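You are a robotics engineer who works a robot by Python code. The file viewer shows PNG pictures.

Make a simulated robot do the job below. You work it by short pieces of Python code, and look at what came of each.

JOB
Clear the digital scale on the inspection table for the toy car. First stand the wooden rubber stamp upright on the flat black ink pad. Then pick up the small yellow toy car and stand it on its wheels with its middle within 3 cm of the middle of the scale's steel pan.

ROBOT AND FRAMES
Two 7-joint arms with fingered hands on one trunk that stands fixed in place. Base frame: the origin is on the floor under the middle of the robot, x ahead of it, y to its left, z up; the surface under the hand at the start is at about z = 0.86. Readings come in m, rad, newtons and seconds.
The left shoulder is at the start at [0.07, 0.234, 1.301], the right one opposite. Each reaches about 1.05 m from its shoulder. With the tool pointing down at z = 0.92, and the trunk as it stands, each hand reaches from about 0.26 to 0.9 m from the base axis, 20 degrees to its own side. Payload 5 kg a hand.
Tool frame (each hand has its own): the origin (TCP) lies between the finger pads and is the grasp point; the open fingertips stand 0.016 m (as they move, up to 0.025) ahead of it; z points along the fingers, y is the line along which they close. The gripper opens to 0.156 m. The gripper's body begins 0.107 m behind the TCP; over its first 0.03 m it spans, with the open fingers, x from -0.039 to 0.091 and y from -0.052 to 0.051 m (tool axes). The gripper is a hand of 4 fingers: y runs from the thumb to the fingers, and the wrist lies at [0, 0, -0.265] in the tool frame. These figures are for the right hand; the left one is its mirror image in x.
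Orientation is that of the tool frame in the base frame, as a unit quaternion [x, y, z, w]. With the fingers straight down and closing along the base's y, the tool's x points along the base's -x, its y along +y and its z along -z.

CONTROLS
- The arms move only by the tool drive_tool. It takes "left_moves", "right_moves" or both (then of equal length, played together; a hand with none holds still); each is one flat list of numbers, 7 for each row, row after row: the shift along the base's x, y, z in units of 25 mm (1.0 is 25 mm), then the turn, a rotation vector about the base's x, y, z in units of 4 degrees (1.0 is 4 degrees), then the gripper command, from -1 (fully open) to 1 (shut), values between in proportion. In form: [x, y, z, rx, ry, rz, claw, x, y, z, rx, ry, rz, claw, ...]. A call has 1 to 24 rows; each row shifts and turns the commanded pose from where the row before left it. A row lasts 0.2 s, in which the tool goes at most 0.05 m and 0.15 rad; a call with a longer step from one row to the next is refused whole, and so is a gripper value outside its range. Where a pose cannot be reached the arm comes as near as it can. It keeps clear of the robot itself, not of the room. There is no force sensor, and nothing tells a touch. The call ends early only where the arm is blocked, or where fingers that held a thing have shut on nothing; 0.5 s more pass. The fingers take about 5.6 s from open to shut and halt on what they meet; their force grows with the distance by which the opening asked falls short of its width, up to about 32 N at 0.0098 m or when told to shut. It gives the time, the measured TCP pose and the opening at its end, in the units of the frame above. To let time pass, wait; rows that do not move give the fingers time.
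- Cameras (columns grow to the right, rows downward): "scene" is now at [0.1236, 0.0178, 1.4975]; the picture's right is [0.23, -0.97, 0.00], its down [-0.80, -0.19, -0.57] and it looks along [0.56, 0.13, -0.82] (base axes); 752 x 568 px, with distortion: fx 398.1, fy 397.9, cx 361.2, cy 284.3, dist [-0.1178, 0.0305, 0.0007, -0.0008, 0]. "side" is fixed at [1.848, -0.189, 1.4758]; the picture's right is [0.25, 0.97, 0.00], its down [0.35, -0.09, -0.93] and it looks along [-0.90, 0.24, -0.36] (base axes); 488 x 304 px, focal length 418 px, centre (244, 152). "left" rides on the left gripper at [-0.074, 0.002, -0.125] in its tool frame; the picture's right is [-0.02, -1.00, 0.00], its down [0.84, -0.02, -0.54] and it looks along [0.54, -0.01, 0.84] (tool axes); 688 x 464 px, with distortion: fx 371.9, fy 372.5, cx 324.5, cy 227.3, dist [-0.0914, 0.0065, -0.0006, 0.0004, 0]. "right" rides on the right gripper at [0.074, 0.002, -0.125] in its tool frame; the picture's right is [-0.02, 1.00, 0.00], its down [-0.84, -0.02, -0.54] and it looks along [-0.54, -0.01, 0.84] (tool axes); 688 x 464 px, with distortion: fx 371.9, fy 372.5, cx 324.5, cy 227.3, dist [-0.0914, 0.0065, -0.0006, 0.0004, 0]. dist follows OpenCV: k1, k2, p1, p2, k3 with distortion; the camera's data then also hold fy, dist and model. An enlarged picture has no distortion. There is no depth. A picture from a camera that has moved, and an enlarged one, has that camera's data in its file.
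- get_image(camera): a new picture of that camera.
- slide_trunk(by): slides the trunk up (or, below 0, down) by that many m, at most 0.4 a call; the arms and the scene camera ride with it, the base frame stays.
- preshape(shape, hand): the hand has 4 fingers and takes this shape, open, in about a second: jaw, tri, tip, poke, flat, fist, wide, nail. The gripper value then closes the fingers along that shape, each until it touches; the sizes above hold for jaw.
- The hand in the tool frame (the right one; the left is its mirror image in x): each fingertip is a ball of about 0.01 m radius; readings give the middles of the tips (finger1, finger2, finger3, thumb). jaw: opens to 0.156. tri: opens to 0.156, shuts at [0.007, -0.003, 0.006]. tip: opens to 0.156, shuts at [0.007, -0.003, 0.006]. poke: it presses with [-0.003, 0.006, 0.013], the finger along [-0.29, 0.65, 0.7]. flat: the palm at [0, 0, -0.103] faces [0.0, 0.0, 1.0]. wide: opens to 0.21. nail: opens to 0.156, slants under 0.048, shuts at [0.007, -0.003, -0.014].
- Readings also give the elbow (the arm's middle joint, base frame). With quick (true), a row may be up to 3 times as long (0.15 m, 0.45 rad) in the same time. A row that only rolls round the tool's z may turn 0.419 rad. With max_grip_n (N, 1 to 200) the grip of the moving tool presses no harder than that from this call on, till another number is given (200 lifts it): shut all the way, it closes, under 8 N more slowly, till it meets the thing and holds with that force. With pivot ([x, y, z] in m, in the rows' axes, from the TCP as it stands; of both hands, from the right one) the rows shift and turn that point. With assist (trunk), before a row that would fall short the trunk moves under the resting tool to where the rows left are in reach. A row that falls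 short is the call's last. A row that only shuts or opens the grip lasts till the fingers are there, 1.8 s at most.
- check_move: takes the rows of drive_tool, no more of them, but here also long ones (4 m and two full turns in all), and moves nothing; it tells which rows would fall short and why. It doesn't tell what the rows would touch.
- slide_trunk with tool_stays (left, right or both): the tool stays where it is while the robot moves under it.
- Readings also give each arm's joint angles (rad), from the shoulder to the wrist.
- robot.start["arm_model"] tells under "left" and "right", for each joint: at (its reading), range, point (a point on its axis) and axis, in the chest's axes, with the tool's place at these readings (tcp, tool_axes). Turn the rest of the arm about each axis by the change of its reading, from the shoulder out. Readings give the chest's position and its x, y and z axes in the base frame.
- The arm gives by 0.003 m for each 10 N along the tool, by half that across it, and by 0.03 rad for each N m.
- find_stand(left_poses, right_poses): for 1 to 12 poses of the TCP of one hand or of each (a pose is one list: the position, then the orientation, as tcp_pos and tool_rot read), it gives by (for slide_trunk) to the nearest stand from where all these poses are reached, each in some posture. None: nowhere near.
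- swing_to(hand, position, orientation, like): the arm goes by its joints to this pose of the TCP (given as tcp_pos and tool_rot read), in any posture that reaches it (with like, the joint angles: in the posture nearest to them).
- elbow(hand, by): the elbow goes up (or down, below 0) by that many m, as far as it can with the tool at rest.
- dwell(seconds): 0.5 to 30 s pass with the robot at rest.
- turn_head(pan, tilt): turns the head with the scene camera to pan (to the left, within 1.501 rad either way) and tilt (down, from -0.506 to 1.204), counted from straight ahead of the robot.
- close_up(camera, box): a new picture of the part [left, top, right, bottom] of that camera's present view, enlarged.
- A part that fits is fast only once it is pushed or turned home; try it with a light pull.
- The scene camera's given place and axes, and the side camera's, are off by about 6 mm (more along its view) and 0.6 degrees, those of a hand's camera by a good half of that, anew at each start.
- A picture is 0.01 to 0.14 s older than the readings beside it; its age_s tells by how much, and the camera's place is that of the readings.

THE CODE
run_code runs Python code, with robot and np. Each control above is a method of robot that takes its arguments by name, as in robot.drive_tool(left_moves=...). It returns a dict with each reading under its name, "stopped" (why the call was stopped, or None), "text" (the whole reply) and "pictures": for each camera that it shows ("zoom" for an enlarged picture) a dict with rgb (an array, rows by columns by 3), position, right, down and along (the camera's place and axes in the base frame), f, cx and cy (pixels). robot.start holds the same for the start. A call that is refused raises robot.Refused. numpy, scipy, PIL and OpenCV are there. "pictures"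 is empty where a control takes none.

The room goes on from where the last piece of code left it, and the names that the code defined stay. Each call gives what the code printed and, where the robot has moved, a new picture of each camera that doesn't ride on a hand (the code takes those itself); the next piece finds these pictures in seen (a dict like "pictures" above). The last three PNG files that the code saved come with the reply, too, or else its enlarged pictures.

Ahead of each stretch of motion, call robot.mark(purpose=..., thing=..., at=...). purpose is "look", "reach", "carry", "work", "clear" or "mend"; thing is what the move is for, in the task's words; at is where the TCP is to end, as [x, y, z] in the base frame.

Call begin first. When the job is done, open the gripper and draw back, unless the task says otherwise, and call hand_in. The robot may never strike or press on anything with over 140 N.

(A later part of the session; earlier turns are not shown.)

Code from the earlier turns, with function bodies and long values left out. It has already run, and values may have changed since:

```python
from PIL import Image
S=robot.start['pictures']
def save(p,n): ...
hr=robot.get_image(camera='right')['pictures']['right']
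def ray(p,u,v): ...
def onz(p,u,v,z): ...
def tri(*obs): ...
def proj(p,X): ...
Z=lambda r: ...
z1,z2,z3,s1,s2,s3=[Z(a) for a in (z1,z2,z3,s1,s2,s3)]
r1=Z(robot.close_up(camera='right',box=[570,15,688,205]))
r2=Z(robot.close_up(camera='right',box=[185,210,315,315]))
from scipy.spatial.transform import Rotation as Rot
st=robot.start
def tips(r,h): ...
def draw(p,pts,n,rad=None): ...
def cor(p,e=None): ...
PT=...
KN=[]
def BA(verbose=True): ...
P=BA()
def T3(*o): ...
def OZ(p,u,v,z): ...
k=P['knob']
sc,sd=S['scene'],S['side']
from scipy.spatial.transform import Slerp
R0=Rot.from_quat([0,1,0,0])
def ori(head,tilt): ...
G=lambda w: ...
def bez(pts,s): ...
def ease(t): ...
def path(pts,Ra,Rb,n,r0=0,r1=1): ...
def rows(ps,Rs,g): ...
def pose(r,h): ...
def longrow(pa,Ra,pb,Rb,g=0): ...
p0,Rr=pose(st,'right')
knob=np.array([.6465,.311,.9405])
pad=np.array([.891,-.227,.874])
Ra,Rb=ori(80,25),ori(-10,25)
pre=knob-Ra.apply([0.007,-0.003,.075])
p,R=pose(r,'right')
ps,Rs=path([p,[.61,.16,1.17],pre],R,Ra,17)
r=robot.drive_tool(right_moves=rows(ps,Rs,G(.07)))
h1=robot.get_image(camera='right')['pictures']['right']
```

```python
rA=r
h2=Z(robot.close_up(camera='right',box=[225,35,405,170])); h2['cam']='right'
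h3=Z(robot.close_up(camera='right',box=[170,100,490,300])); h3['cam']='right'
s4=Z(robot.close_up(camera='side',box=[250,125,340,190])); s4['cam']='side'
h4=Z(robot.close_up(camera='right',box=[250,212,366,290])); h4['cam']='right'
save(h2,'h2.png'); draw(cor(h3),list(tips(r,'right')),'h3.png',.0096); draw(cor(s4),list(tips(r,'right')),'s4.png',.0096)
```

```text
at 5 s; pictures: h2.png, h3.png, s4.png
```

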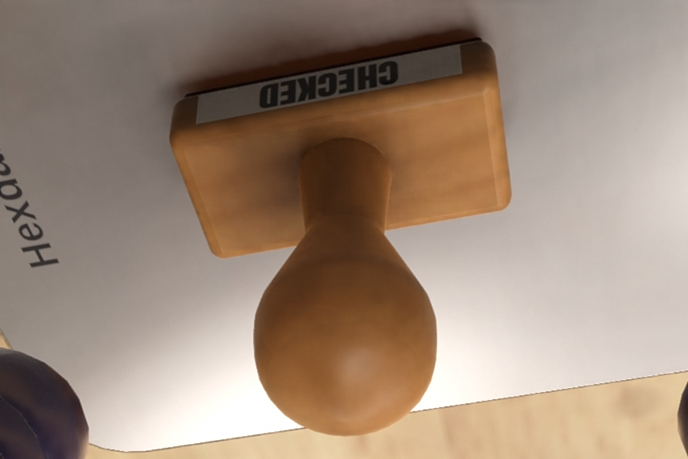

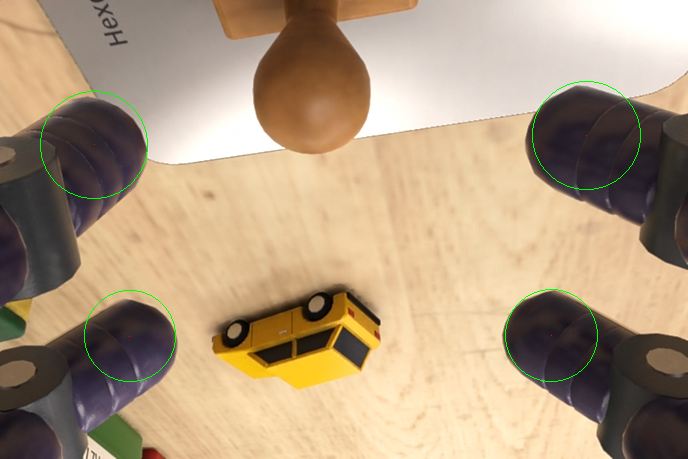

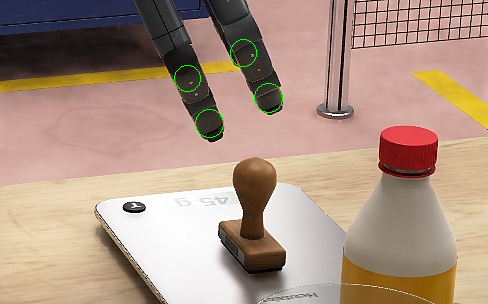

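```python
PT['knob']+=[(h2,345,343),(s4,255,178)]
PT['wR']+=[(h3,317,304)]; PT['wF']+=[(h3,234,331)]
PT['rubNR']=[(z1,393,305),(h2,480,38)]
PT['rubFR']=[(s1,279,208),(h2,186,95)]
PT['lcdFL']+=[(h1,455,83)]; PT['lcdNL']+=[(h1,490,79)]
for X,a in zip(tips(rA,'right'),[(582,139),(549,337),(130,342),(92,149)]): KN.append((h3,X,a,4))
tp=tips(rA,'right'); KN.append((s4,tp[2],(268,99),2.5)); KN.append((s4,tp[3],(209,125),2.5))
P=BA()
o,d1=ray(cor(h2),254,343);_,d2=ray(cor(h2),437,343)
print('knob dia',np.linalg.norm(P['knob']-o)*np.linalg.norm(d1-d2))
print([OZ(h2,*uv,.894) for uv in [(170,133),(498,73),(513,208),(215,259)]])
print(Rot.from_quat(rA['right_tool_rot']).inv().apply(P['knob']-rA['right_tcp_pos']), pre)
```

```text
cost 22.599220653028624 188 2.221412047899244
scene [ 0.0009  0.0028 -0.0047  0.0021  0.0086 -0.0039]
side [-0.0002 -0.0012 -0.0006  0.0019  0.0021 -0.0009]
right [-0.0015 -0.002  -0.0029  0.0011  0.0032 -0.0002]
left [ 0.001  -0.0027 -0.0004  0.0086  0.0009 -0.003 ]
T [0.5449 0.2559 0.8797] [0.0006 0.0007 0.0011]
lcdFL [0.5566 0.3408 0.8777] [0.0005 0.0007 0.0011]
lcdNL [0.5328 0.3409 0.8788] [0.0006 0.0007 0.0012]
lcdFR [0.5566 0.2813 0.8781] [0.0006 0.0007 0.0011]
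lcdNR [0.533  0.2807 0.878 ] [0.0006 0.0007 0.0011]
knob [0.6486 0.3116 0.9406] [0.0007 0.0017 0.0019]
padFL [ 0.9183 -0.1769  0.8771] [0.0074 0.0018 0.0071]
padFR [ 0.9209 -0.2758  0.8758] [0.0024 0.0012 0.002 ]
padNR [ 0.8619 -0.2763  0.8746] [0.0022 0.0012 0.0021]
padNL [ 0.861  -0.1773  0.8738] [0.0021 0.001  0.002 ]
screw [ 0.8498 -0.1171  0.8653] [0.002  0.0009 0.002 ]
roll [ 1.0098 -0.1983  0.9172] [0.0026 0.0012 0.0018]
c1 [0.6747 0.5655 0.8966] [0.0017 0.0017 0.0019]
c2 [0.6861 0.5327 0.8967] [0.0017 0.0017 0.0019]
c3 [0.7258 0.5482 0.8975] [0.0018 0.0017 0.0018]
c4 [0.7142 0.5798 0.8974] [0.0018 0.0018 0.0019]
wR [0.6938 0.5313 0.8695] [0.0008 0.0017 0.0015]
wF [0.7479 0.5507 0.8695] [0.001  0.0017 0.0015]
green [ 0.7802 -0.0772  0.9224] [0.0044 0.001  0.0047]
white [0.7799 0.019  0.922 ] [0.0037 0.0012 0.004 ]
rubNR [0.6206 0.2994 0.8788] [0.0004 0.0012 0.002 ]
rubFR [0.6775 0.2989 0.8796] [0.0007 0.0013 0.002 ]
knob dia 0.031111204342212095
[array([0.6788, 0.2968, 0.894 ]), array([0.6181, 0.2973, 0.894 ]), array([0.6183, 0.3264, 0.894 ]), array([0.6795, 0.3263, 0.894 ])]
[ 0.00611224 -0.00539311  0.07574142] [0.63914321 0.28655389 1.01143141]
at 5 s; pictures: none, as the robot has not moved
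```

```python
knob=np.array([.6486,.3116,.9412]); off=np.array([.021,0,.005])
gp=knob-Ra.apply(off)
pl=pad+[0,0,.063]-Rb.apply(off)
W=[(pre,Ra),(gp,Ra),(gp+[0,-.02,.12],Ra),(np.array([.74,0,1.1]),ori(35,25)),(pl+[-.01,0,.12],Rb),(pl,Rb)]
ck=robot.check_move(right_moves=sum([longrow(*a,*b) for a,b in zip(W,W[1:])],[]))['text']; print(ck)
assert 'every row' in ck
robot.mark(purpose='reach',thing='wooden rubber stamp',at=[float(x) for x in gp])
ps,Rs=path([pre,gp-Ra.apply([0,0,.035]),gp],Ra,Ra,7)
r=robot.drive_tool(right_moves=rows(ps,Rs,[G(w) for w in np.linspace(.066,.048,7)])); rB=r
print(r['stopped'],gp,r['right_tcp_pos'],r['right_tool_rot'],r['right_width'],r['right_fingertips'])
h5=Z(robot.close_up(camera='right',box=[170,20,490,240])); h5['cam']='right'
s5=Z(robot.close_up(camera='side',box=[260,135,335,190])); s5['cam']='side'
z5=Z(robot.close_up(camera='scene',box=[225,160,335,245])); z5['cam']='scene'
for p,n in((h5,'h5'),(s5,'s5'),(z5,'z5')): draw(cor(p),list(tips(r,'right'))+[knob],n+'.png',.0098)
```

```text
every row is in reach
right fingertips at the last pose, as now bent (base frame): [[0.897, -0.184, 0.935], [0.936, -0.19, 0.954], [0.921, -0.277, 0.954], [0.882, -0.27, 0.935]]
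None [0.65153802 0.32826233 0.95460652] [0.6525, 0.3294, 0.955] [-0.629, 0.747, 0.139, 0.165] 0.0487 [[0.0221, 0.0334, 0.0049], [-0.0222, 0.0331, 0.0059], [-0.0219, -0.0325, 0.0061], [0.0222, -0.0337, 0.0063]]
at 7 s; pictures: scene, side, h5.png, s5.png, z5.png
```

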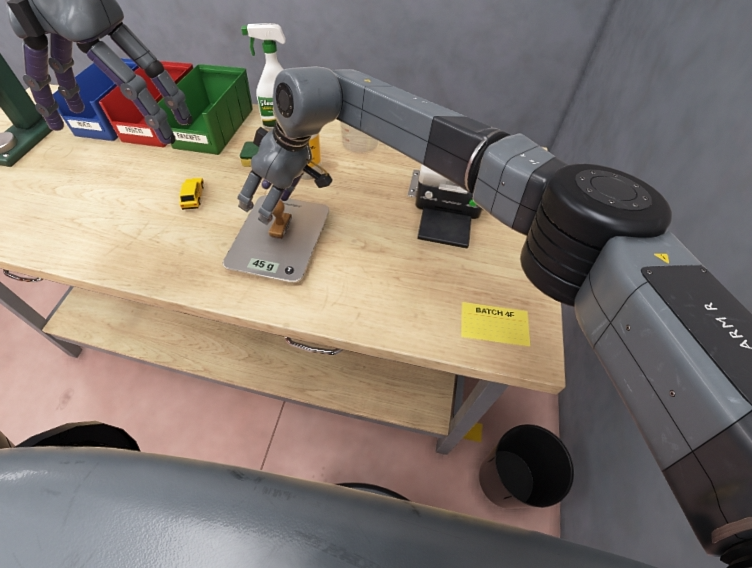

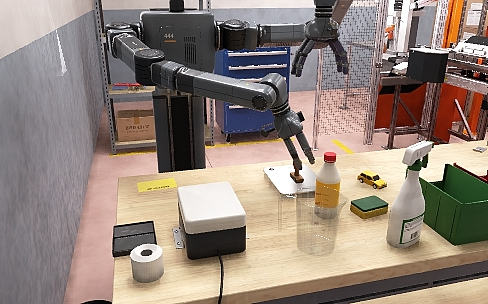

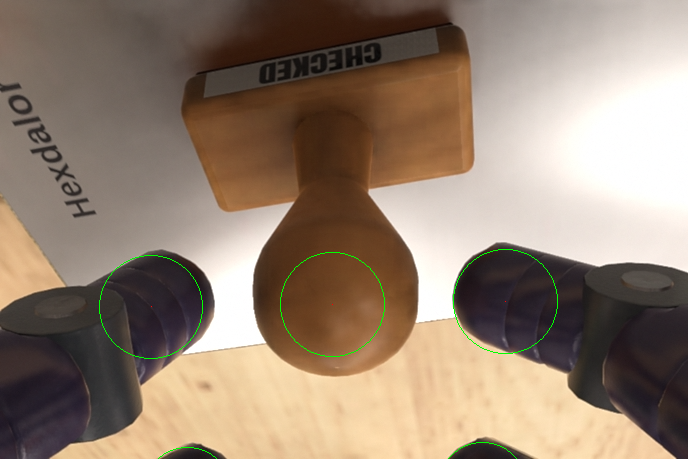

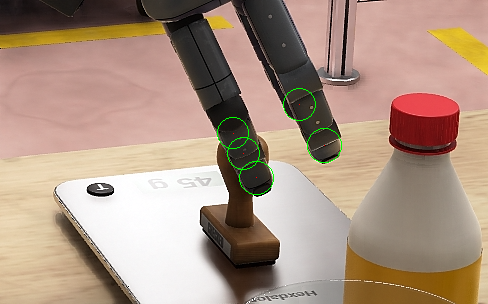

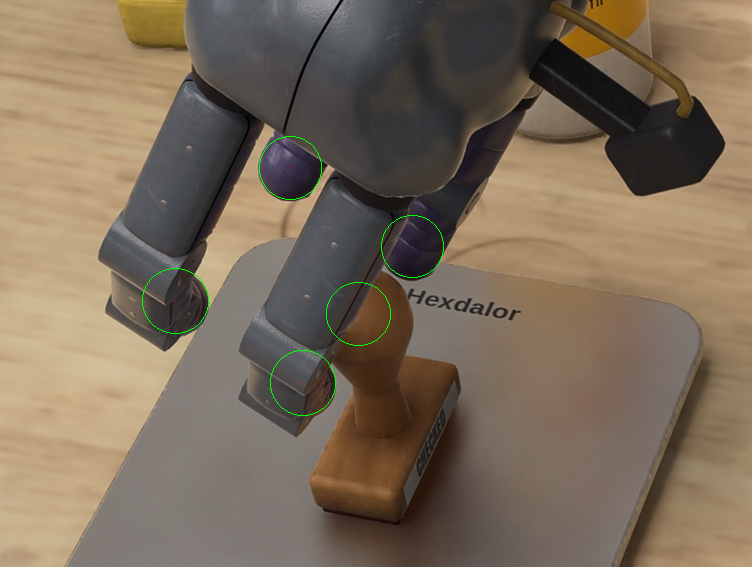

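```python
gs=G(.020)
r=robot.drive_tool(right_moves=[0,0,0,0,0,0,gs],max_grip_n=10); rC=r
print(r['stopped'],r['time'],r['right_tcp_pos'],r['right_tool_rot'],r['right_width'],r['right_fingertips'])
h6=Z(robot.close_up(camera='right',box=[170,20,490,240])); h6['cam']='right'
s6=Z(robot.close_up(camera='side',box=[260,135,335,190])); s6['cam']='side'
z6=Z(robot.close_up(camera='scene',box=[205,170,345,285])); z6['cam']='scene'
for p,n in((h6,'h5'),(s6,'s5'),(z6,'z5')): draw(cor(p),list(tips(r,'right'))+[knob],n+'.png',.0098)
```

```text
None 7.9 [0.6513, 0.328, 0.9542] [-0.629, 0.747, 0.138, 0.166] 0.0247 [[0.0226, 0.0226, 0.0065], [-0.0215, 0.0097, 0.0021], [-0.0217, -0.0093, 0.0025], [0.0221, -0.0219, 0.0059]]
at 8 s; pictures: scene, side, h5.png, s5.png, z5.png
```

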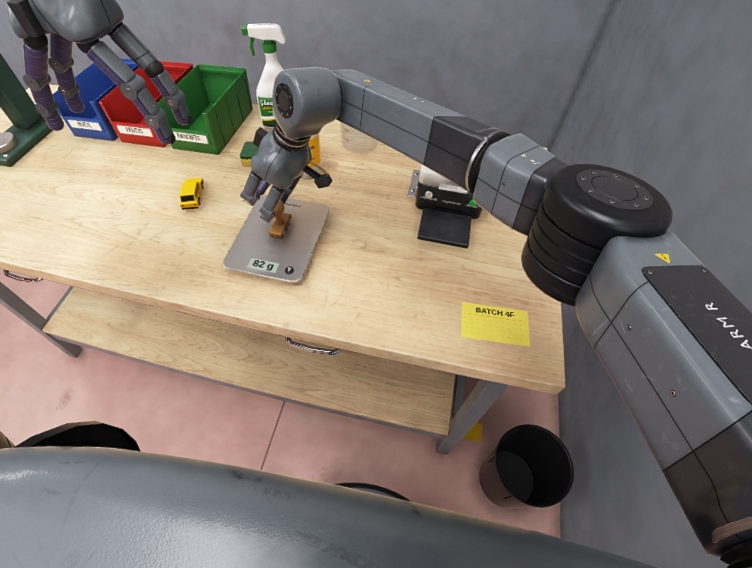

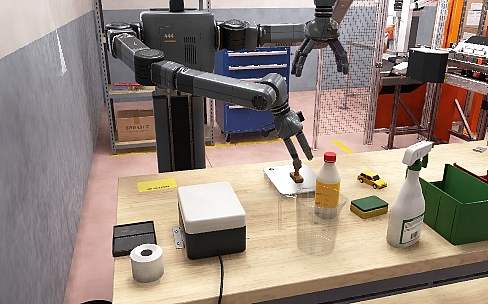

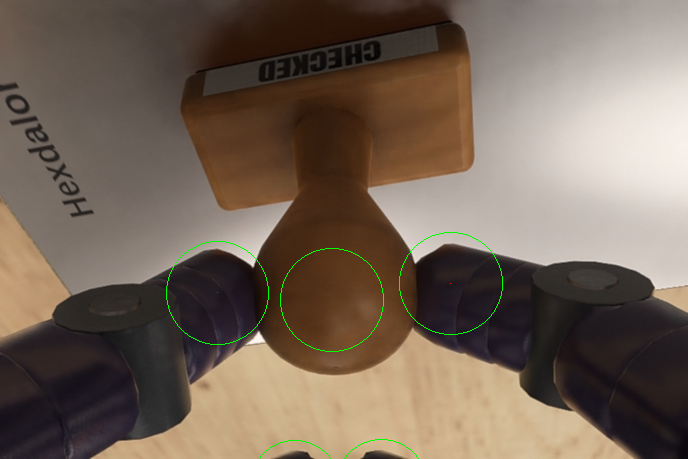

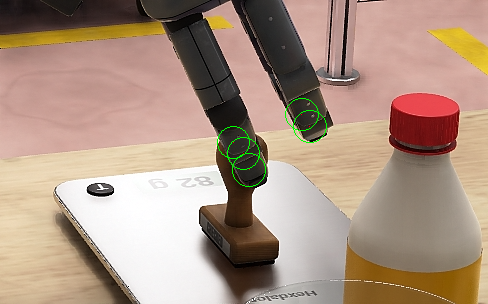

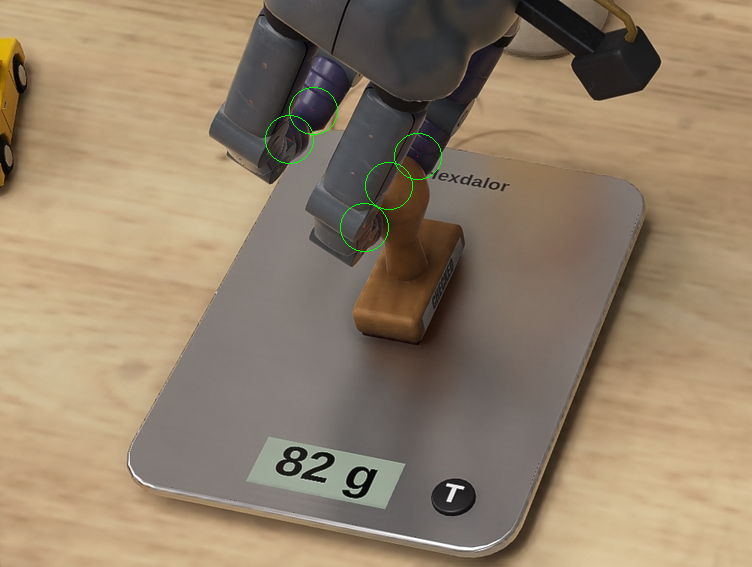

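```python
robot.mark(purpose='carry',thing='wooden rubber stamp',at=[float(x) for x in pl])
up=gp+[0,-.005,.045]
ps,Rs=path([gp,gp+[0,0,.022],up],Ra,Ra,5)
r=robot.drive_tool(right_moves=rows(ps,Rs,gs)); rD=r
print(r['stopped'],r['time'],r['right_tcp_pos'],r['right_tool_rot'],r['right_width'],r['right_fingertips'])
h7=Z(robot.close_up(camera='right',box=[170,20,490,240])); h7['cam']='right'
s7=Z(robot.close_up(camera='side',box=[260,130,335,185])); s7['cam']='side'
save(h7,'h7.png');save(s7,'s7.png')
```

```text
None 9.4 [0.6509, 0.3224, 0.9988] [-0.629, 0.747, 0.138, 0.166] 0.024 [[0.0226, 0.0226, 0.0065], [-0.0215, 0.0097, 0.0021], [-0.0217, -0.0093, 0.0025], [0.0221, -0.0219, 0.0059]]
at 9 s; pictures: scene, side, h7.png, s7.png
```

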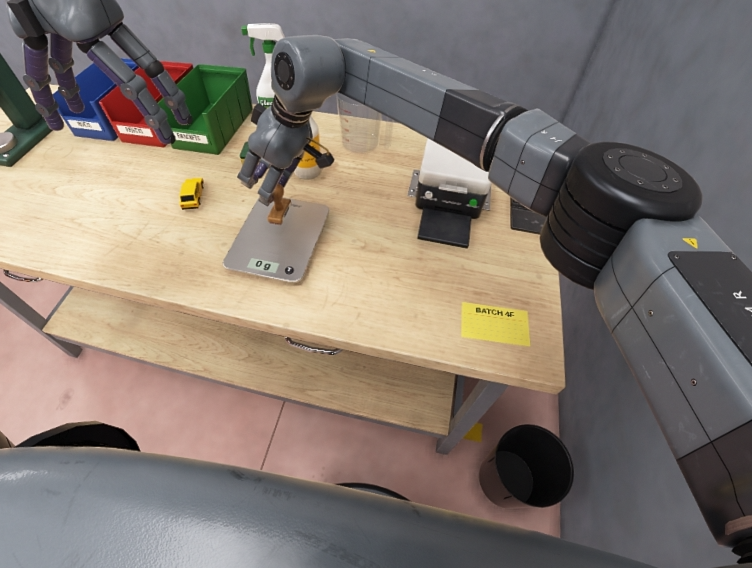

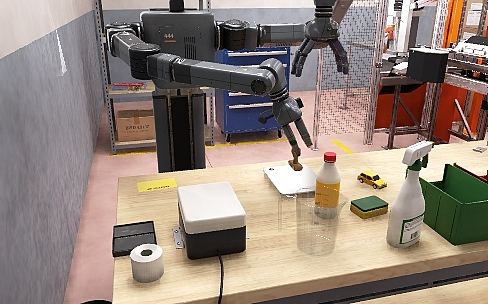

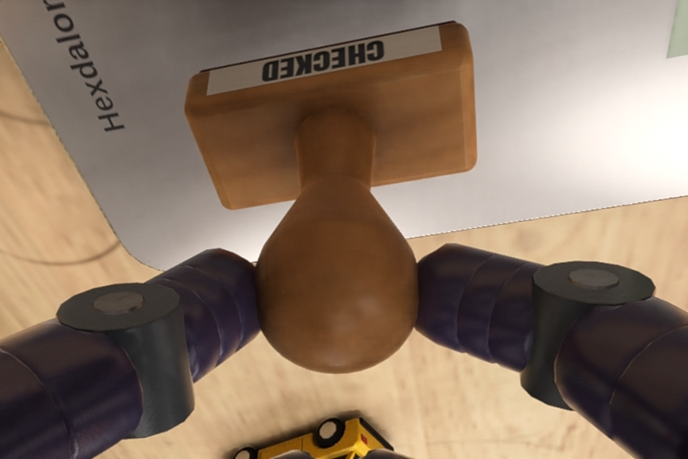

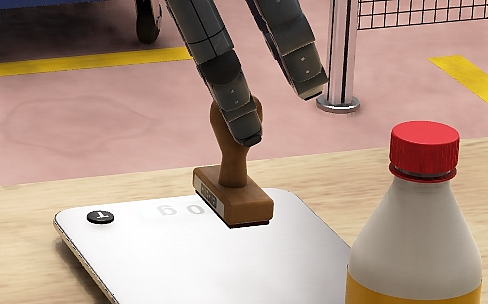

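```python
hov=pl+[0,0,.035]
ps,Rs=path([up,[.66,.27,1.10],[.74,-.05,1.13],[.875,-.235,1.13],hov],Ra,Rb,24,0,.92)
for p,R in zip(ps,Rs):
    b=p+R.apply(off)-[0,0,.063]
    if b[0]>.73 and -.15<b[1]<.09: assert b[2]>1.0,b
m=rows(ps,Rs,gs)
ck=robot.check_move(right_moves=m)['text']; print(ck); assert 'every row' in ck
r=robot.drive_tool(right_moves=m); rE=r
print(r['text'],hov,Rb.as_quat())
h8=Z(robot.close_up(camera='right',box=[170,20,490,240])); h8['cam']='right'
s8=Z(robot.close_up(camera='side',box=[95,190,185,265])); s8['cam']='side'
h9=robot.get_image(camera='right')['pictures']['right']; h9['cam']='right'
pp=[P[k] for k in('padFL','padFR','padNL','padNR')]
for p,n in((h8,'h8'),(s8,'s8'),(h9,'h9')): draw(cor(p),pp,n+'.png')
```

```text
Traceback (most recent call last):
  File "code16", line 7, in <module>
    m=rows(ps,Rs,gs)
  File "code9", line 19, in rows
    assert np.linalg.norm(d)<.05 and np.linalg.norm(rv)<.15,(i,np.linalg.norm(d),np.linalg.norm(rv))
           ^^^^^^^^^^^^^^^^^^^^^^^^^^^^^^^^^^^^^^^^^^^^^^^^
AssertionError: (10, np.float64(0.05141355478546904), np.float64(0.10456232490656031))
at 9 s; pictures: none, as the robot has not moved
```

```python
def path(pts,Ra,Rb,n,r0=0,r1=1,ramp=.28):
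    sl=Slerp([0,1],Rot.concatenate([Ra,Rb])); ts=np.linspace(0,1,n+1)
    u=np.linspace(0,1,401); Q=np.array([bez(pts,a) for a in u]); L=np.r_[0,np.cumsum(np.linalg.norm(np.diff(Q,axis=0),axis=1))]
    v=np.clip(np.minimum(u,1-u)/ramp,0,1); s=np.r_[0,np.cumsum((v[1:]+v[:-1])/2)]; s/=s[-1]
    return [bez(pts,np.interp(np.interp(t,u,s)*L[-1],L,u)) for t in ts],[sl(ease(np.clip((t-r0)/(r1-r0),0,1))) for t in ts]
ps,Rs=path([up,[.66,.27,1.10],[.74,-.05,1.13],[.875,-.235,1.13],hov],Ra,Rb,24,0,.92)
m=rows(ps,Rs,gs)
ck=robot.check_move(right_moves=m)['text']; print(ck); assert 'every row' in ck
r=robot.drive_tool(right_moves=m); rE=r
print(r['text'],hov,Rb.as_quat())
h8=Z(robot.close_up(camera='right',box=[170,20,490,240])); h8['cam']='right'
s8=Z(robot.close_up(camera='side',box=[95,190,185,265])); s8['cam']='side'
h9=robot.get_image(camera='right')['pictures']['right']; h9['cam']='right'
pp=[P[k] for k in('padFL','padFR','padNL','padNR')]
for p,n in((h8,'h8'),(s8,'s8'),(h9,'h9')): draw(cor(p),pp,n+'.png')
```

```text
every row is in reach
right fingertips at the last pose, as now bent (base frame): [[0.893, -0.204, 0.97], [0.928, -0.225, 0.992], [0.925, -0.243, 0.992], [0.886, -0.249, 0.97]]
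time: 14.6
left_tcp_pos: [0.5007, 0.4381, 1.2176]
left_tool_rot: [0.0, 1.0, 0.0, 0.001]
left_width: 0.1559
left_shape: jaw
left_fingertips: [[-0.022, 0.0883, 0.006], [0.0224, 0.0876, 0.006], [0.0226, -0.0875, 0.0059], [-0.0222, -0.0878, 0.006]]
left_joint angles: [1.299, 1.438, -0.86, 1.728, -1.536, 2.011, -1.286]
left_elbow: [0.145, 0.5809, 1.3008]
right_tcp_pos: [0.9065, -0.2291, 0.9846]
right_tool_rot: [0.084, 0.973, -0.019, 0.215]
right_width: 0.024
right_shape: tri
right_fingertips: [[0.0226, 0.0226, 0.0065], [-0.0215, 0.0097, 0.0021], [-0.0217, -0.0093, 0.0025], [0.0221, -0.0219, 0.0059]]
right_joint angles: [1.522, 0.442, -1.66, 0.709, -1.721, 1.079, 2.072]
right_elbow: [0.3994, -0.3538, 1.28]
right joints allow a turn about the tool's z of: [0.873, -5.061]
trunk travel left (down, up): [-0.686, 0.254]
chest position: [0.0001, -0.0001, 1.3]
chest axes: [[1.0, 0.0, -0.0003], [0.0, 1.0, -0.0002], [0.0003, 0.0002, 1.0]]
head pan, tilt: [0.236, 0.96] [ 0.90766233 -0.22993802  0.98540652] [ 0.0850898   0.97258091 -0.01886396  0.215616  ]
at 15 s; pictures: scene, side, h8.png, s8.png, h9.png
```

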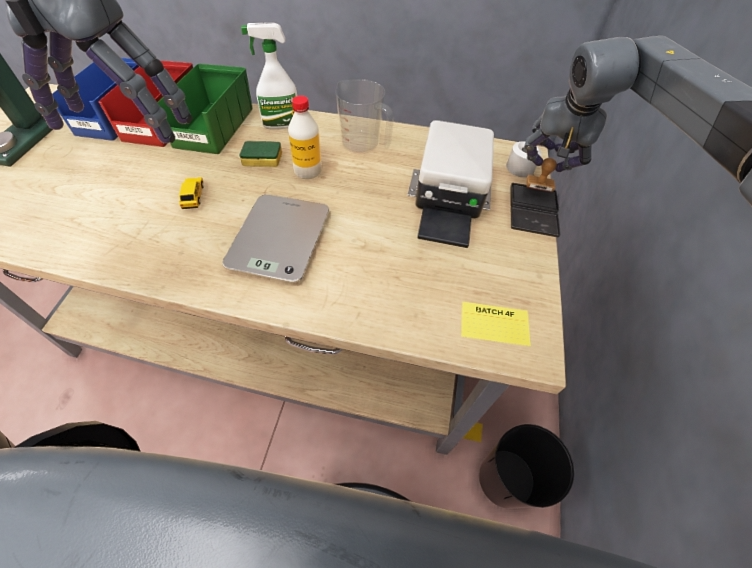

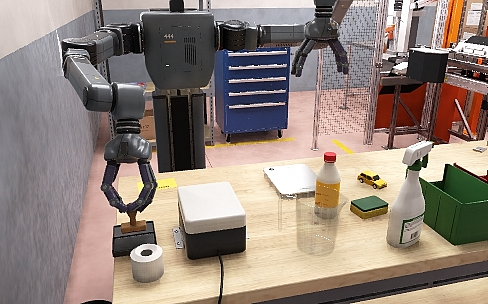

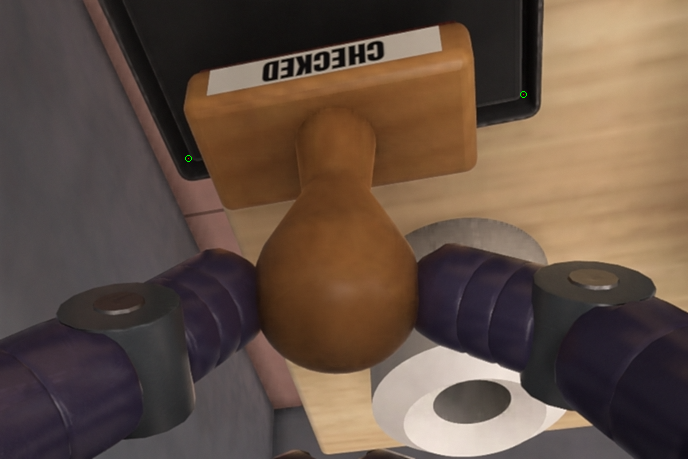

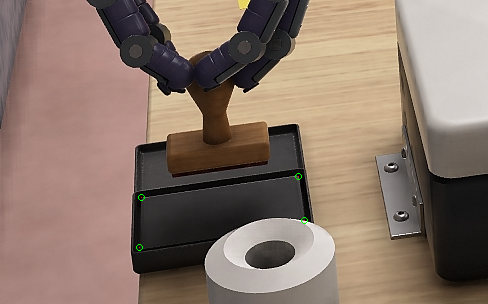

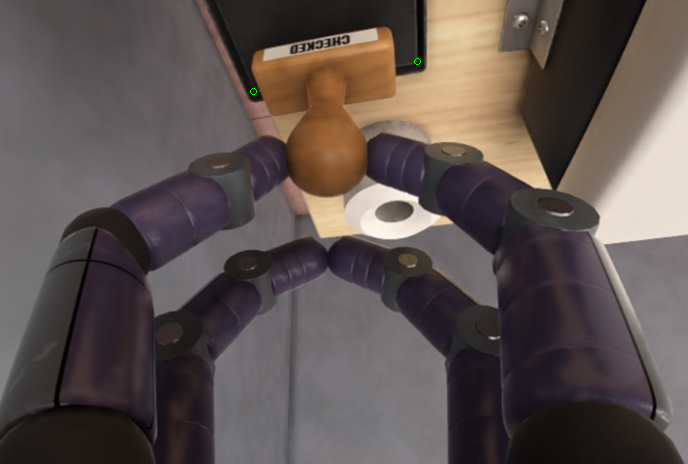

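```python
def gam(p,n,g=.55,k=1):
    im=Image.fromarray((255*(np.asarray(p['rgb'])/255.)**g).astype('uint8'))
    if k!=1: im=im.resize((im.width*k,im.height*k),Image.BICUBIC)
    im.save(n)
z8=Z(robot.close_up(camera='scene',box=[490,150,590,225])); z8['cam']='scene'
gam(z8,'z8.png');gam(s8,'s8.png',k=2);gam(h8,'h8.png')
```

```text
at 15 s; pictures: z8.png, s8.png, h8.png
```

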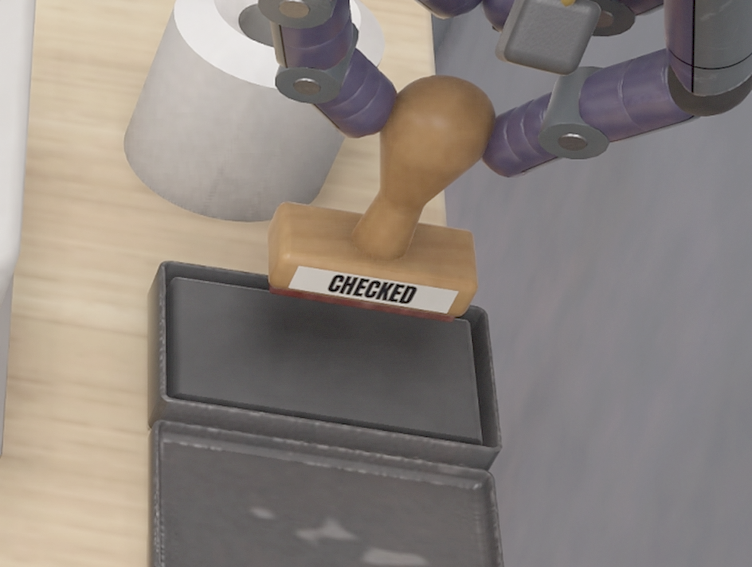

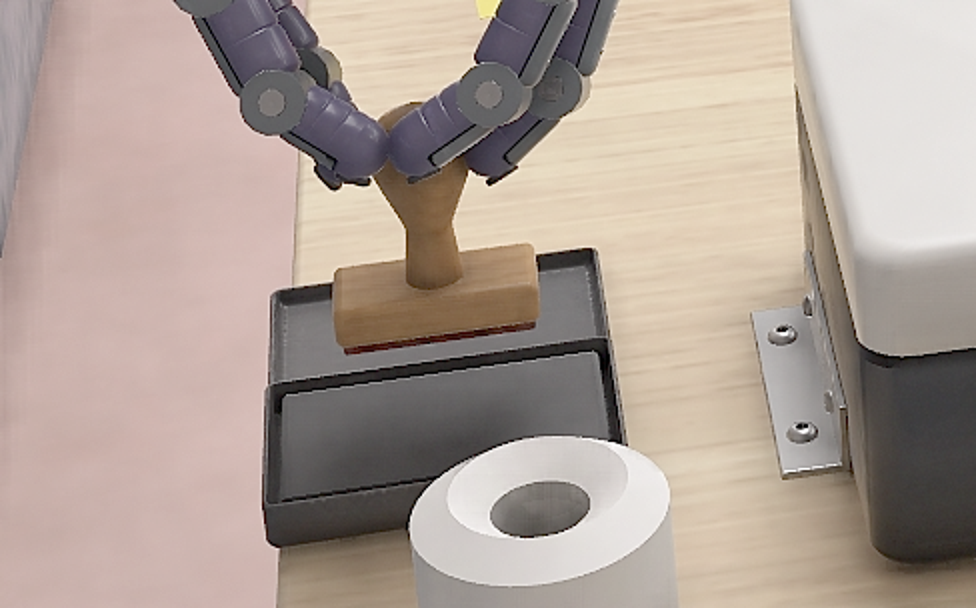

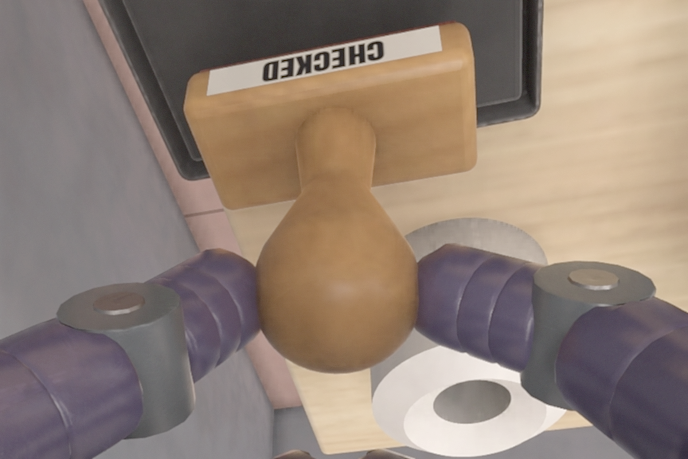

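```python
print('FR',T3((z8,470,320),(s8,140,249.5)),T3((z8,470,320),(s8,140,249.5),(h8,193,159)))
print('NR',T3((z8,481,441),(s8,141.5,197.5)))
print('NL',T3((z8,176,394),(s8,299,175.5)))
print('FL',T3((z8,178,277),(h8,521,99),(r2,494,381)))
# sole: near edge in scene, far edge in side
for z in (.904,.906,.908,.91,.912):
    a,b=OZ(z8,272,292,z),OZ(z8,452,321,z); c,d=OZ(s8,268,164,z),OZ(s8,172.5,177,z)
    print(z,a,b,c,d,'depth',((c+d-a-b)/2)[0].round(4),'mid',((a+b+c+d)/4).round(4))
print('label',T3((z8,298,266),(h8,441,51)),T3((z8,459,291),(h8,207,95)))
print('same on scale',OZ(z1,334,295,.878),OZ(z1,393,305,.878),OZ(s1,279,208,.878),OZ(s1,322,203,.878))
```

```text
FR (array([ 0.9218, -0.2762,  0.8752]), [0.0005, 0.0005]) (array([ 0.9219, -0.2757,  0.8751]), [0.0009, 0.0, 0.0009])
NR (array([ 0.862 , -0.2768,  0.8748]), [0.0006, 0.0006])
NL (array([ 0.8606, -0.1781,  0.8747]), [0.0011, 0.0011])
FL (array([ 0.9195, -0.1776,  0.8763]), [0.0013, 0.0006, 0.0009])
0.904 [ 0.8831 -0.2003  0.904 ] [ 0.8829 -0.2574  0.904 ] [ 0.8905 -0.1958  0.904 ] [ 0.891  -0.2539  0.904 ] depth 0.0077 mid [ 0.8869 -0.2268  0.904 ]
0.906 [ 0.8806 -0.1995  0.906 ] [ 0.8804 -0.2565  0.906 ] [ 0.8938 -0.1957  0.906 ] [ 0.8943 -0.2537  0.906 ] depth 0.0136 mid [ 0.8873 -0.2264  0.906 ]
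0.908 [ 0.878  -0.1988  0.908 ] [ 0.8778 -0.2556  0.908 ] [ 0.8972 -0.1957  0.908 ] [ 0.8976 -0.2535  0.908 ] depth 0.0195 mid [ 0.8876 -0.2259  0.908 ]
0.91 [ 0.8754 -0.1981  0.91  ] [ 0.8752 -0.2547  0.91  ] [ 0.9005 -0.1957  0.91  ] [ 0.901  -0.2533  0.91  ] depth 0.0254 mid [ 0.888  -0.2254  0.91  ]
0.912 [ 0.8729 -0.1974  0.912 ] [ 0.8727 -0.2537  0.912 ] [ 0.9039 -0.1957  0.912 ] [ 0.9043 -0.253   0.912 ] depth 0.0313 mid [ 0.8884 -0.225   0.912 ]
label (array([ 0.8723, -0.201 ,  0.9242]), [0.0003, 0.0003]) (array([ 0.8725, -0.2501,  0.924 ]), [0.0009, 0.0009])
same on scale [0.62   0.3243 0.878 ] [0.6207 0.2987 0.878 ] [0.6751 0.2994 0.878 ] [0.6751 0.3257 0.878 ]
at 15 s; pictures: none, as the robot has not moved
```

```python
pl=hov+[.003,-.001,-.0355]
robot.mark(purpose='carry',thing='wooden rubber stamp',at=[float(x) for x in pl])
fr=np.array([0,.12,.36,.6,.78,.9,.965,1])
ps=[hov+(pl-hov)*np.array([min(1,f/.75),min(1,f/.75),f]) for f in fr]
r=robot.drive_tool(right_moves=rows(ps,[Rb]*len(ps),gs)); rF=r
print(r['stopped'],r['time'],pl,r['right_tcp_pos'],r['right_tool_rot'],r['right_width'],r['right_fingertips'])
h9=Z(robot.close_up(camera='right',box=[170,20,490,240])); h9['cam']='right'
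s9=Z(robot.close_up(camera='side',box=[95,190,185,265])); s9['cam']='side'
z9=Z(robot.close_up(camera='scene',box=[490,150,590,225])); z9['cam']='scene'
gam(z9,'z8.png');gam(s9,'s8.png',k=2);gam(h9,'h8.png')
```

```text
None 16.4 [ 0.91066233 -0.23093802  0.94990652] [0.9094, -0.2307, 0.95] [0.084, 0.973, -0.019, 0.215] 0.024 [[0.0226, 0.0226, 0.0065], [-0.0215, 0.0097, 0.0021], [-0.0217, -0.0093, 0.0025], [0.0221, -0.0219, 0.0059]]
at 16 s; pictures: scene, side, z8.png, s8.png, h8.png
```

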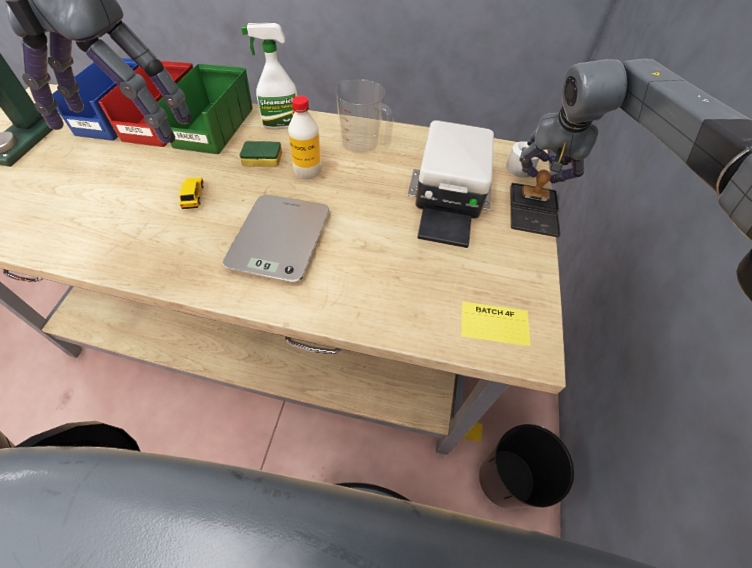

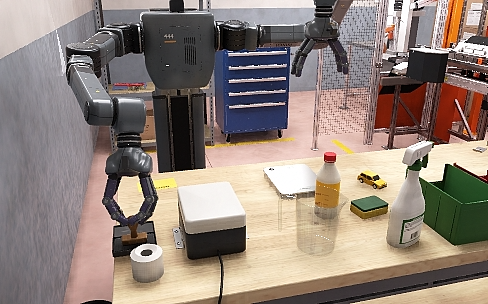

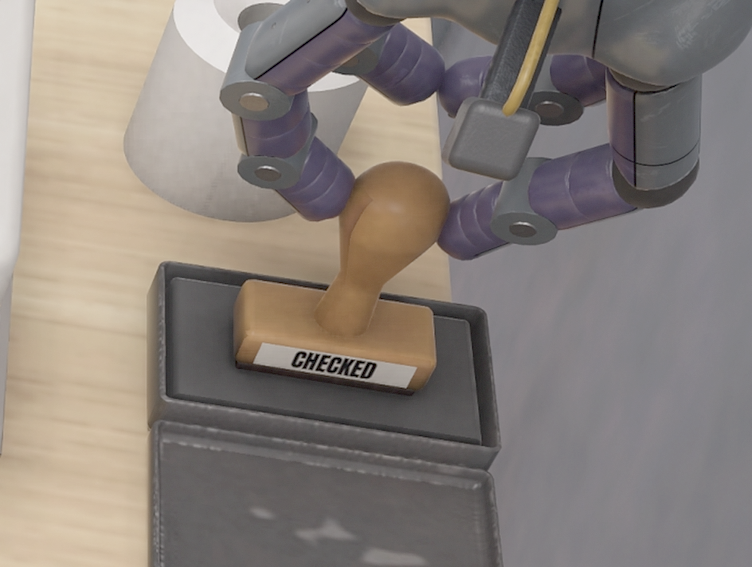

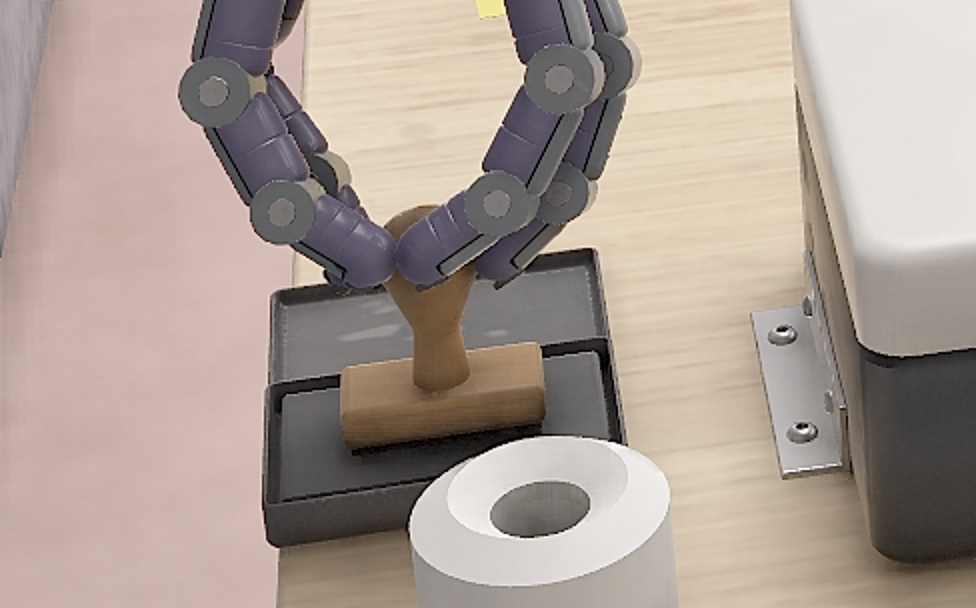

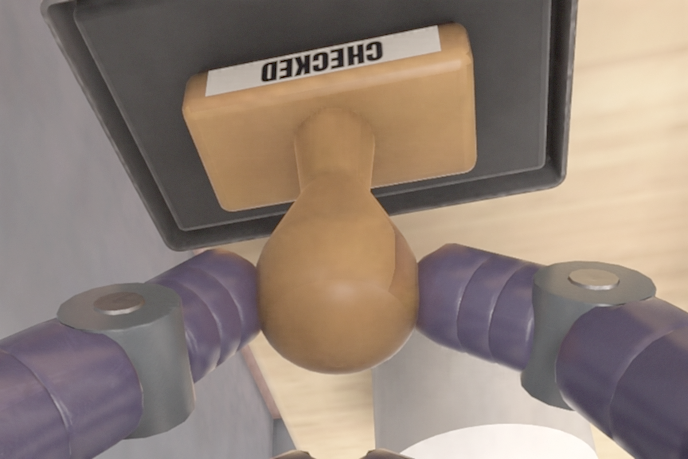

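```python
z=.875
a,b=OZ(z9,237,366,z),OZ(z9,413,396,z); c,d=OZ(s9,270,214.5,z),OZ(s9,175.5,227.5,z)
dep=((c+d-a-b)/2)[0]; print('sole depth',dep,(a+b+c+d)/4); assert dep>.021
back=pl+[-.13,-.02,.14]
robot.mark(purpose='clear',thing='wooden rubber stamp',at=[float(x) for x in back])
r=robot.drive_tool(right_moves=[0,0,0,0,0,0,G(.056)])
print(r['time'],r['right_width'],r['right_fingertips'])
assert min(abs(t[1]) for t in r['right_fingertips'])>.03
ps,Rs=path([pl,pl+[-.005,0,.08],back],Rb,Rb,9)
r=robot.drive_tool(right_moves=rows(ps,Rs,G(.056))); rG=r
print(r['stopped'],r['time'],r['right_tcp_pos'])
s9=Z(robot.close_up(camera='side',box=[95,190,185,265])); s9['cam']='side'
z9=Z(robot.close_up(camera='scene',box=[490,150,590,225])); z9['cam']='scene'
gam(z9,'z8.png');gam(s9,'s8.png',k=2);save(h4,'h4.png')
```

```text
sole depth 0.024050000000000016 [ 0.890975 -0.226975  0.875   ]
17.7 0.0557 [[0.0223, 0.037, 0.0056], [-0.0212, 0.0372, 0.006], [-0.0213, -0.0371, 0.0063], [0.0221, -0.0385, 0.0061]]
None 20.0 [0.7789, -0.2502, 1.0874]
at 20 s; pictures: scene, side, z8.png, s8.png, h4.png
```

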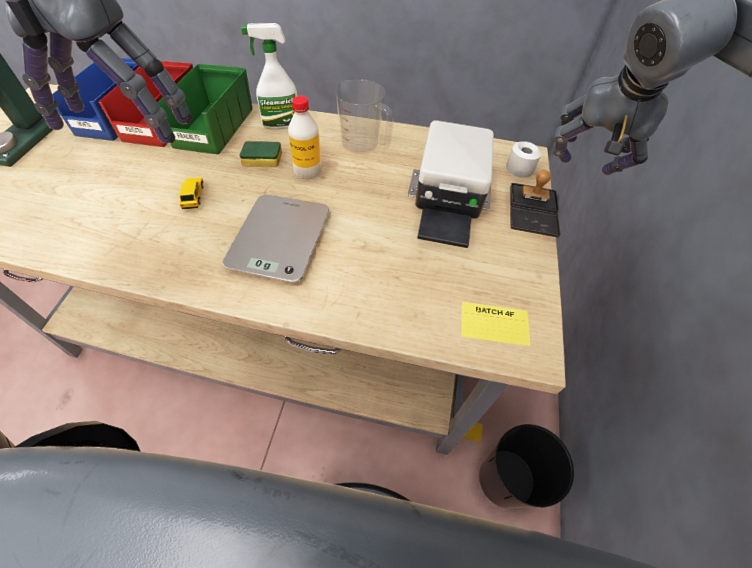

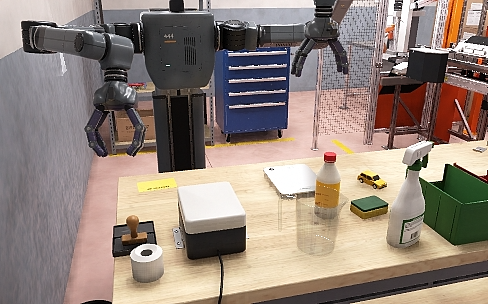

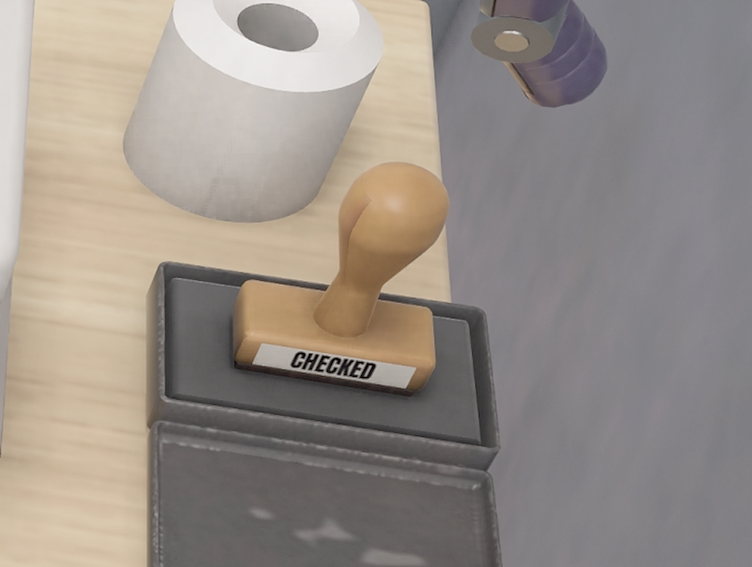

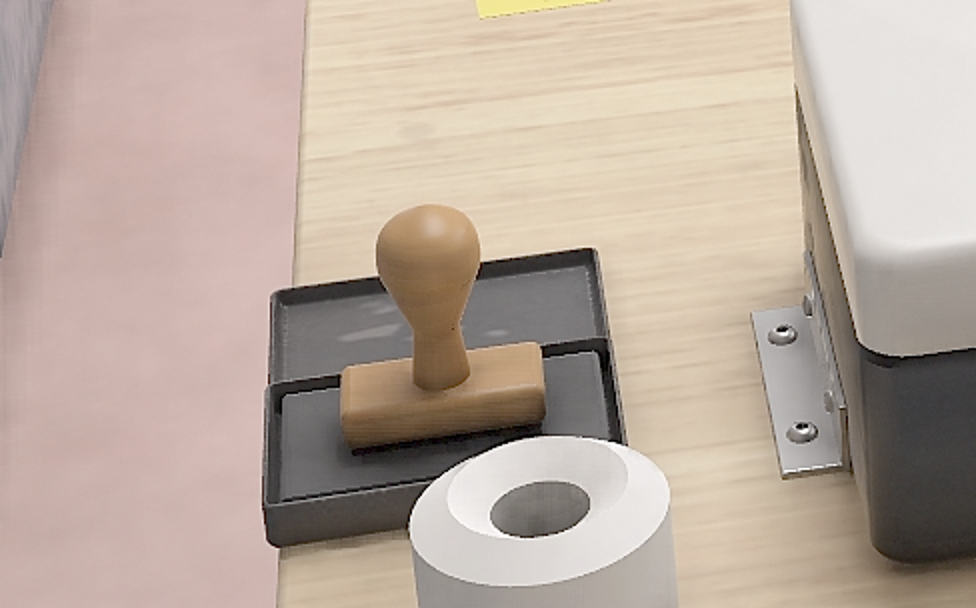

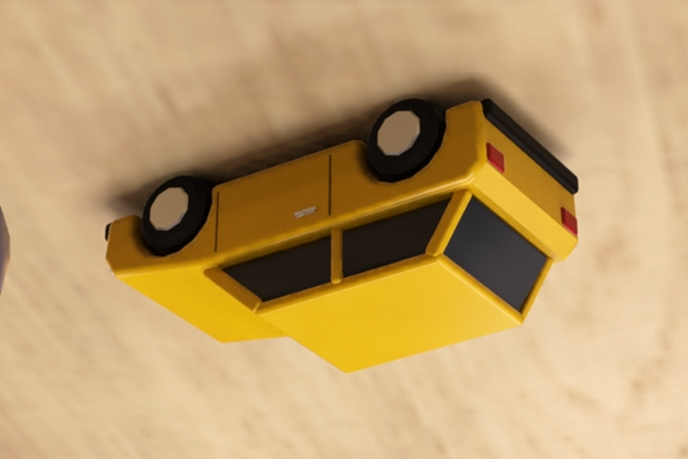

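```python
cs=[T3((z3,254,297),(s3,211,79),(h4,523,322)),T3((z3,379,290),(s3,160,95),(h4,439,258)),T3((z3,393,189),(s3,237,126),(h4,256,312)),T3((z3,275,197),(s3,286,109),(h4,345,373))]
print(cs)
wr=T3((z3,426,347),(s3,157,158),(h4,398,133))[0]; wf=T3((z3,448,217),(s3,260,203),(h4,168,208))[0]; print(wr,wf)
cs=np.array([c[0] for c in cs]); ax=(wf-wr)+(cs[2]-cs[1])+(cs[3]-cs[0]); ax[2]=0; ax/=np.linalg.norm(ax); nn=np.array([-ax[1],ax[0],0]); hd=np.degrees(np.arctan2(ax[1],ax[0]))
wm=(wr+wf)/2; car=wm+nn*((cs.mean(0)-wm)@nn); print('car',car,hd,'half width',(car-wm)@nn)
def side_pt(u,v,lat=-.020):
    o,d=ray(cor(h4),u,v); X=o+d*((car+nn*lat-o)@nn)/(d@nn); return round((X-car)@ax,4),round(X[2],4)
for n,uv in dict(beltR=(470,177),beltM=(330,215),beltF=(217,252),nose=(110,268),noseLow=(112,222),tailLow=(480,101),sill=(330,150)).items(): print(n,side_pt(*uv))
print('wheel bottom',side_pt(398,99,-.022),'top',side_pt(396,168,-.022))
pL,RL=pose(rG,'left'); Rc=ori(hd,0); Rd=ori(0,0)
cg=np.r_[car[:2],.884]; cpre=cg+[0,0,.075]; cp=np.array([.633,.311,.902])
W=[(pL,RL),(cpre,Rc),(cg,Rc),(cg+[0,0,.07],Rc),(cp+[0,0,.05],Rd),(cp,Rd)]
print(robot.check_move(left_moves=sum([longrow(*a,*b) for a,b in zip(W,W[1:])],[]))['text'])
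```

```text
[(array([0.6752, 0.5655, 0.8968]), [0.0005, 0.0003, 0.0006]), (array([0.6865, 0.5329, 0.8971]), [0.0008, 0.0, 0.0007]), (array([0.7266, 0.5481, 0.8975]), [0.0007, 0.0003, 0.0007]), (array([0.7153, 0.5796, 0.8975]), [0.001, 0.0006, 0.0011])]
[0.6935 0.531  0.8693] [0.7472 0.5506 0.8695]
car [0.71299426 0.5609418  0.8694    ] 20.062087768174926 half width 0.021442923219860476
beltR (np.float64(-0.0431), np.float64(0.8839))
beltM (np.float64(-0.0106), np.float64(0.8825))
beltF (np.float64(0.0172), np.float64(0.8828))
nose (np.float64(0.0454), np.float64(0.8784))
noseLow (np.float64(0.0458), np.float64(0.8672))
tailLow (np.float64(-0.0459), np.float64(0.8675))
sill (np.float64(-0.0104), np.float64(0.8673))
wheel bottom (np.float64(-0.0281), np.float64(0.8621)) top (np.float64(-0.0275), np.float64(0.8779))
every row is in reach
left fingertips at the last pose, as now bent (base frame): [[0.655, 0.399, 0.897], [0.611, 0.399, 0.897], [0.611, 0.223, 0.897], [0.655, 0.223, 0.897]]
at 20 s; pictures: scene, side
```

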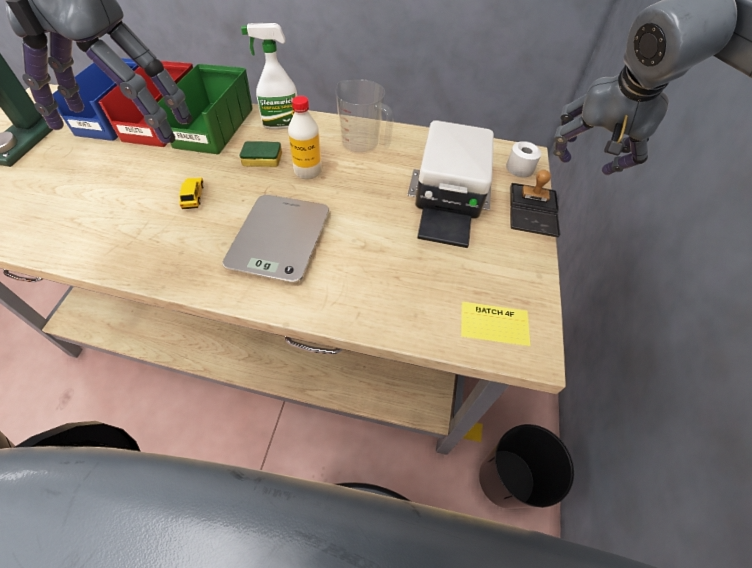

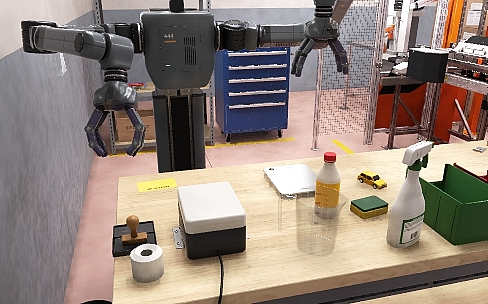

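```python
cg=np.r_[car[:2],.8835]; cpre=cg+[0,0,.06]
robot.mark(purpose='reach',thing='small yellow toy car',at=[float(x) for x in cg])
ps,Rs=path([pL,cpre+[-.01,-.005,.13],cpre],RL,Rc,15)
r=robot.drive_tool(left_moves=rows(ps,Rs,G(.074))); rH=r
print(r['text'],cpre,Rc.as_quat())
l2=Z(robot.close_up(camera='left',box=[150,20,510,300])); l2['cam']='left'
z10=Z(robot.close_up(camera='scene',box=[120,125,250,223])); z10['cam']='scene'
s10=Z(robot.close_up(camera='side',box=[330,135,420,200])); s10['cam']='side'
draw(cor(l2),list(cs)+list(tips(r,'left')),'l2.png'); draw(cor(z10),list(tips(r,'left')),'z10.png',.0098); draw(cor(s10),list(tips(r,'left')),'s10.png',.0098)
```

```text
time: 23.3
left_tcp_pos: [0.7148, 0.56, 0.9445]
left_tool_rot: [-0.172, 0.985, -0.002, -0.002]
left_width: 0.0739
left_shape: jaw
left_fingertips: [[-0.0214, 0.0471, 0.0058], [0.0213, 0.0466, 0.0062], [0.0217, -0.0462, 0.0054], [-0.0221, -0.0474, 0.006]]
left_joint angles: [1.175, 0.916, -1.004, 0.738, -1.908, 1.559, -1.468]
left_elbow: [0.2945, 0.4956, 1.222]
right_tcp_pos: [0.7805, -0.2514, 1.0882]
right_tool_rot: [0.084, 0.973, -0.018, 0.215]
right_width: 0.0558
right_shape: tri
right_fingertips: [[0.0223, 0.037, 0.0056], [-0.0212, 0.0372, 0.006], [-0.0213, -0.0371, 0.0063], [0.0221, -0.0385, 0.0061]]
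right_joint angles: [1.728, 0.852, -1.688, 1.395, -1.763, 1.265, 2.325]
right_elbow: [0.3242, -0.4759, 1.3361]
left joints allow a turn about the tool's z of: [1.396, -4.363]
trunk travel left (down, up): [-0.686, 0.254]
chest position: [0.0001, -0.0003, 1.3003]
chest axes: [[1.0, 0.0, -0.0003], [0.0, 1.0, -0.0001], [0.0003, 0.0001, 1.0]]
head pan, tilt: [0.236, 0.96] [0.71299426 0.5609418  0.9435    ] [-0.17418174  0.98471352  0.          0.        ]
at 23 s; pictures: scene, side, l2.png, z10.png, s10.png
```

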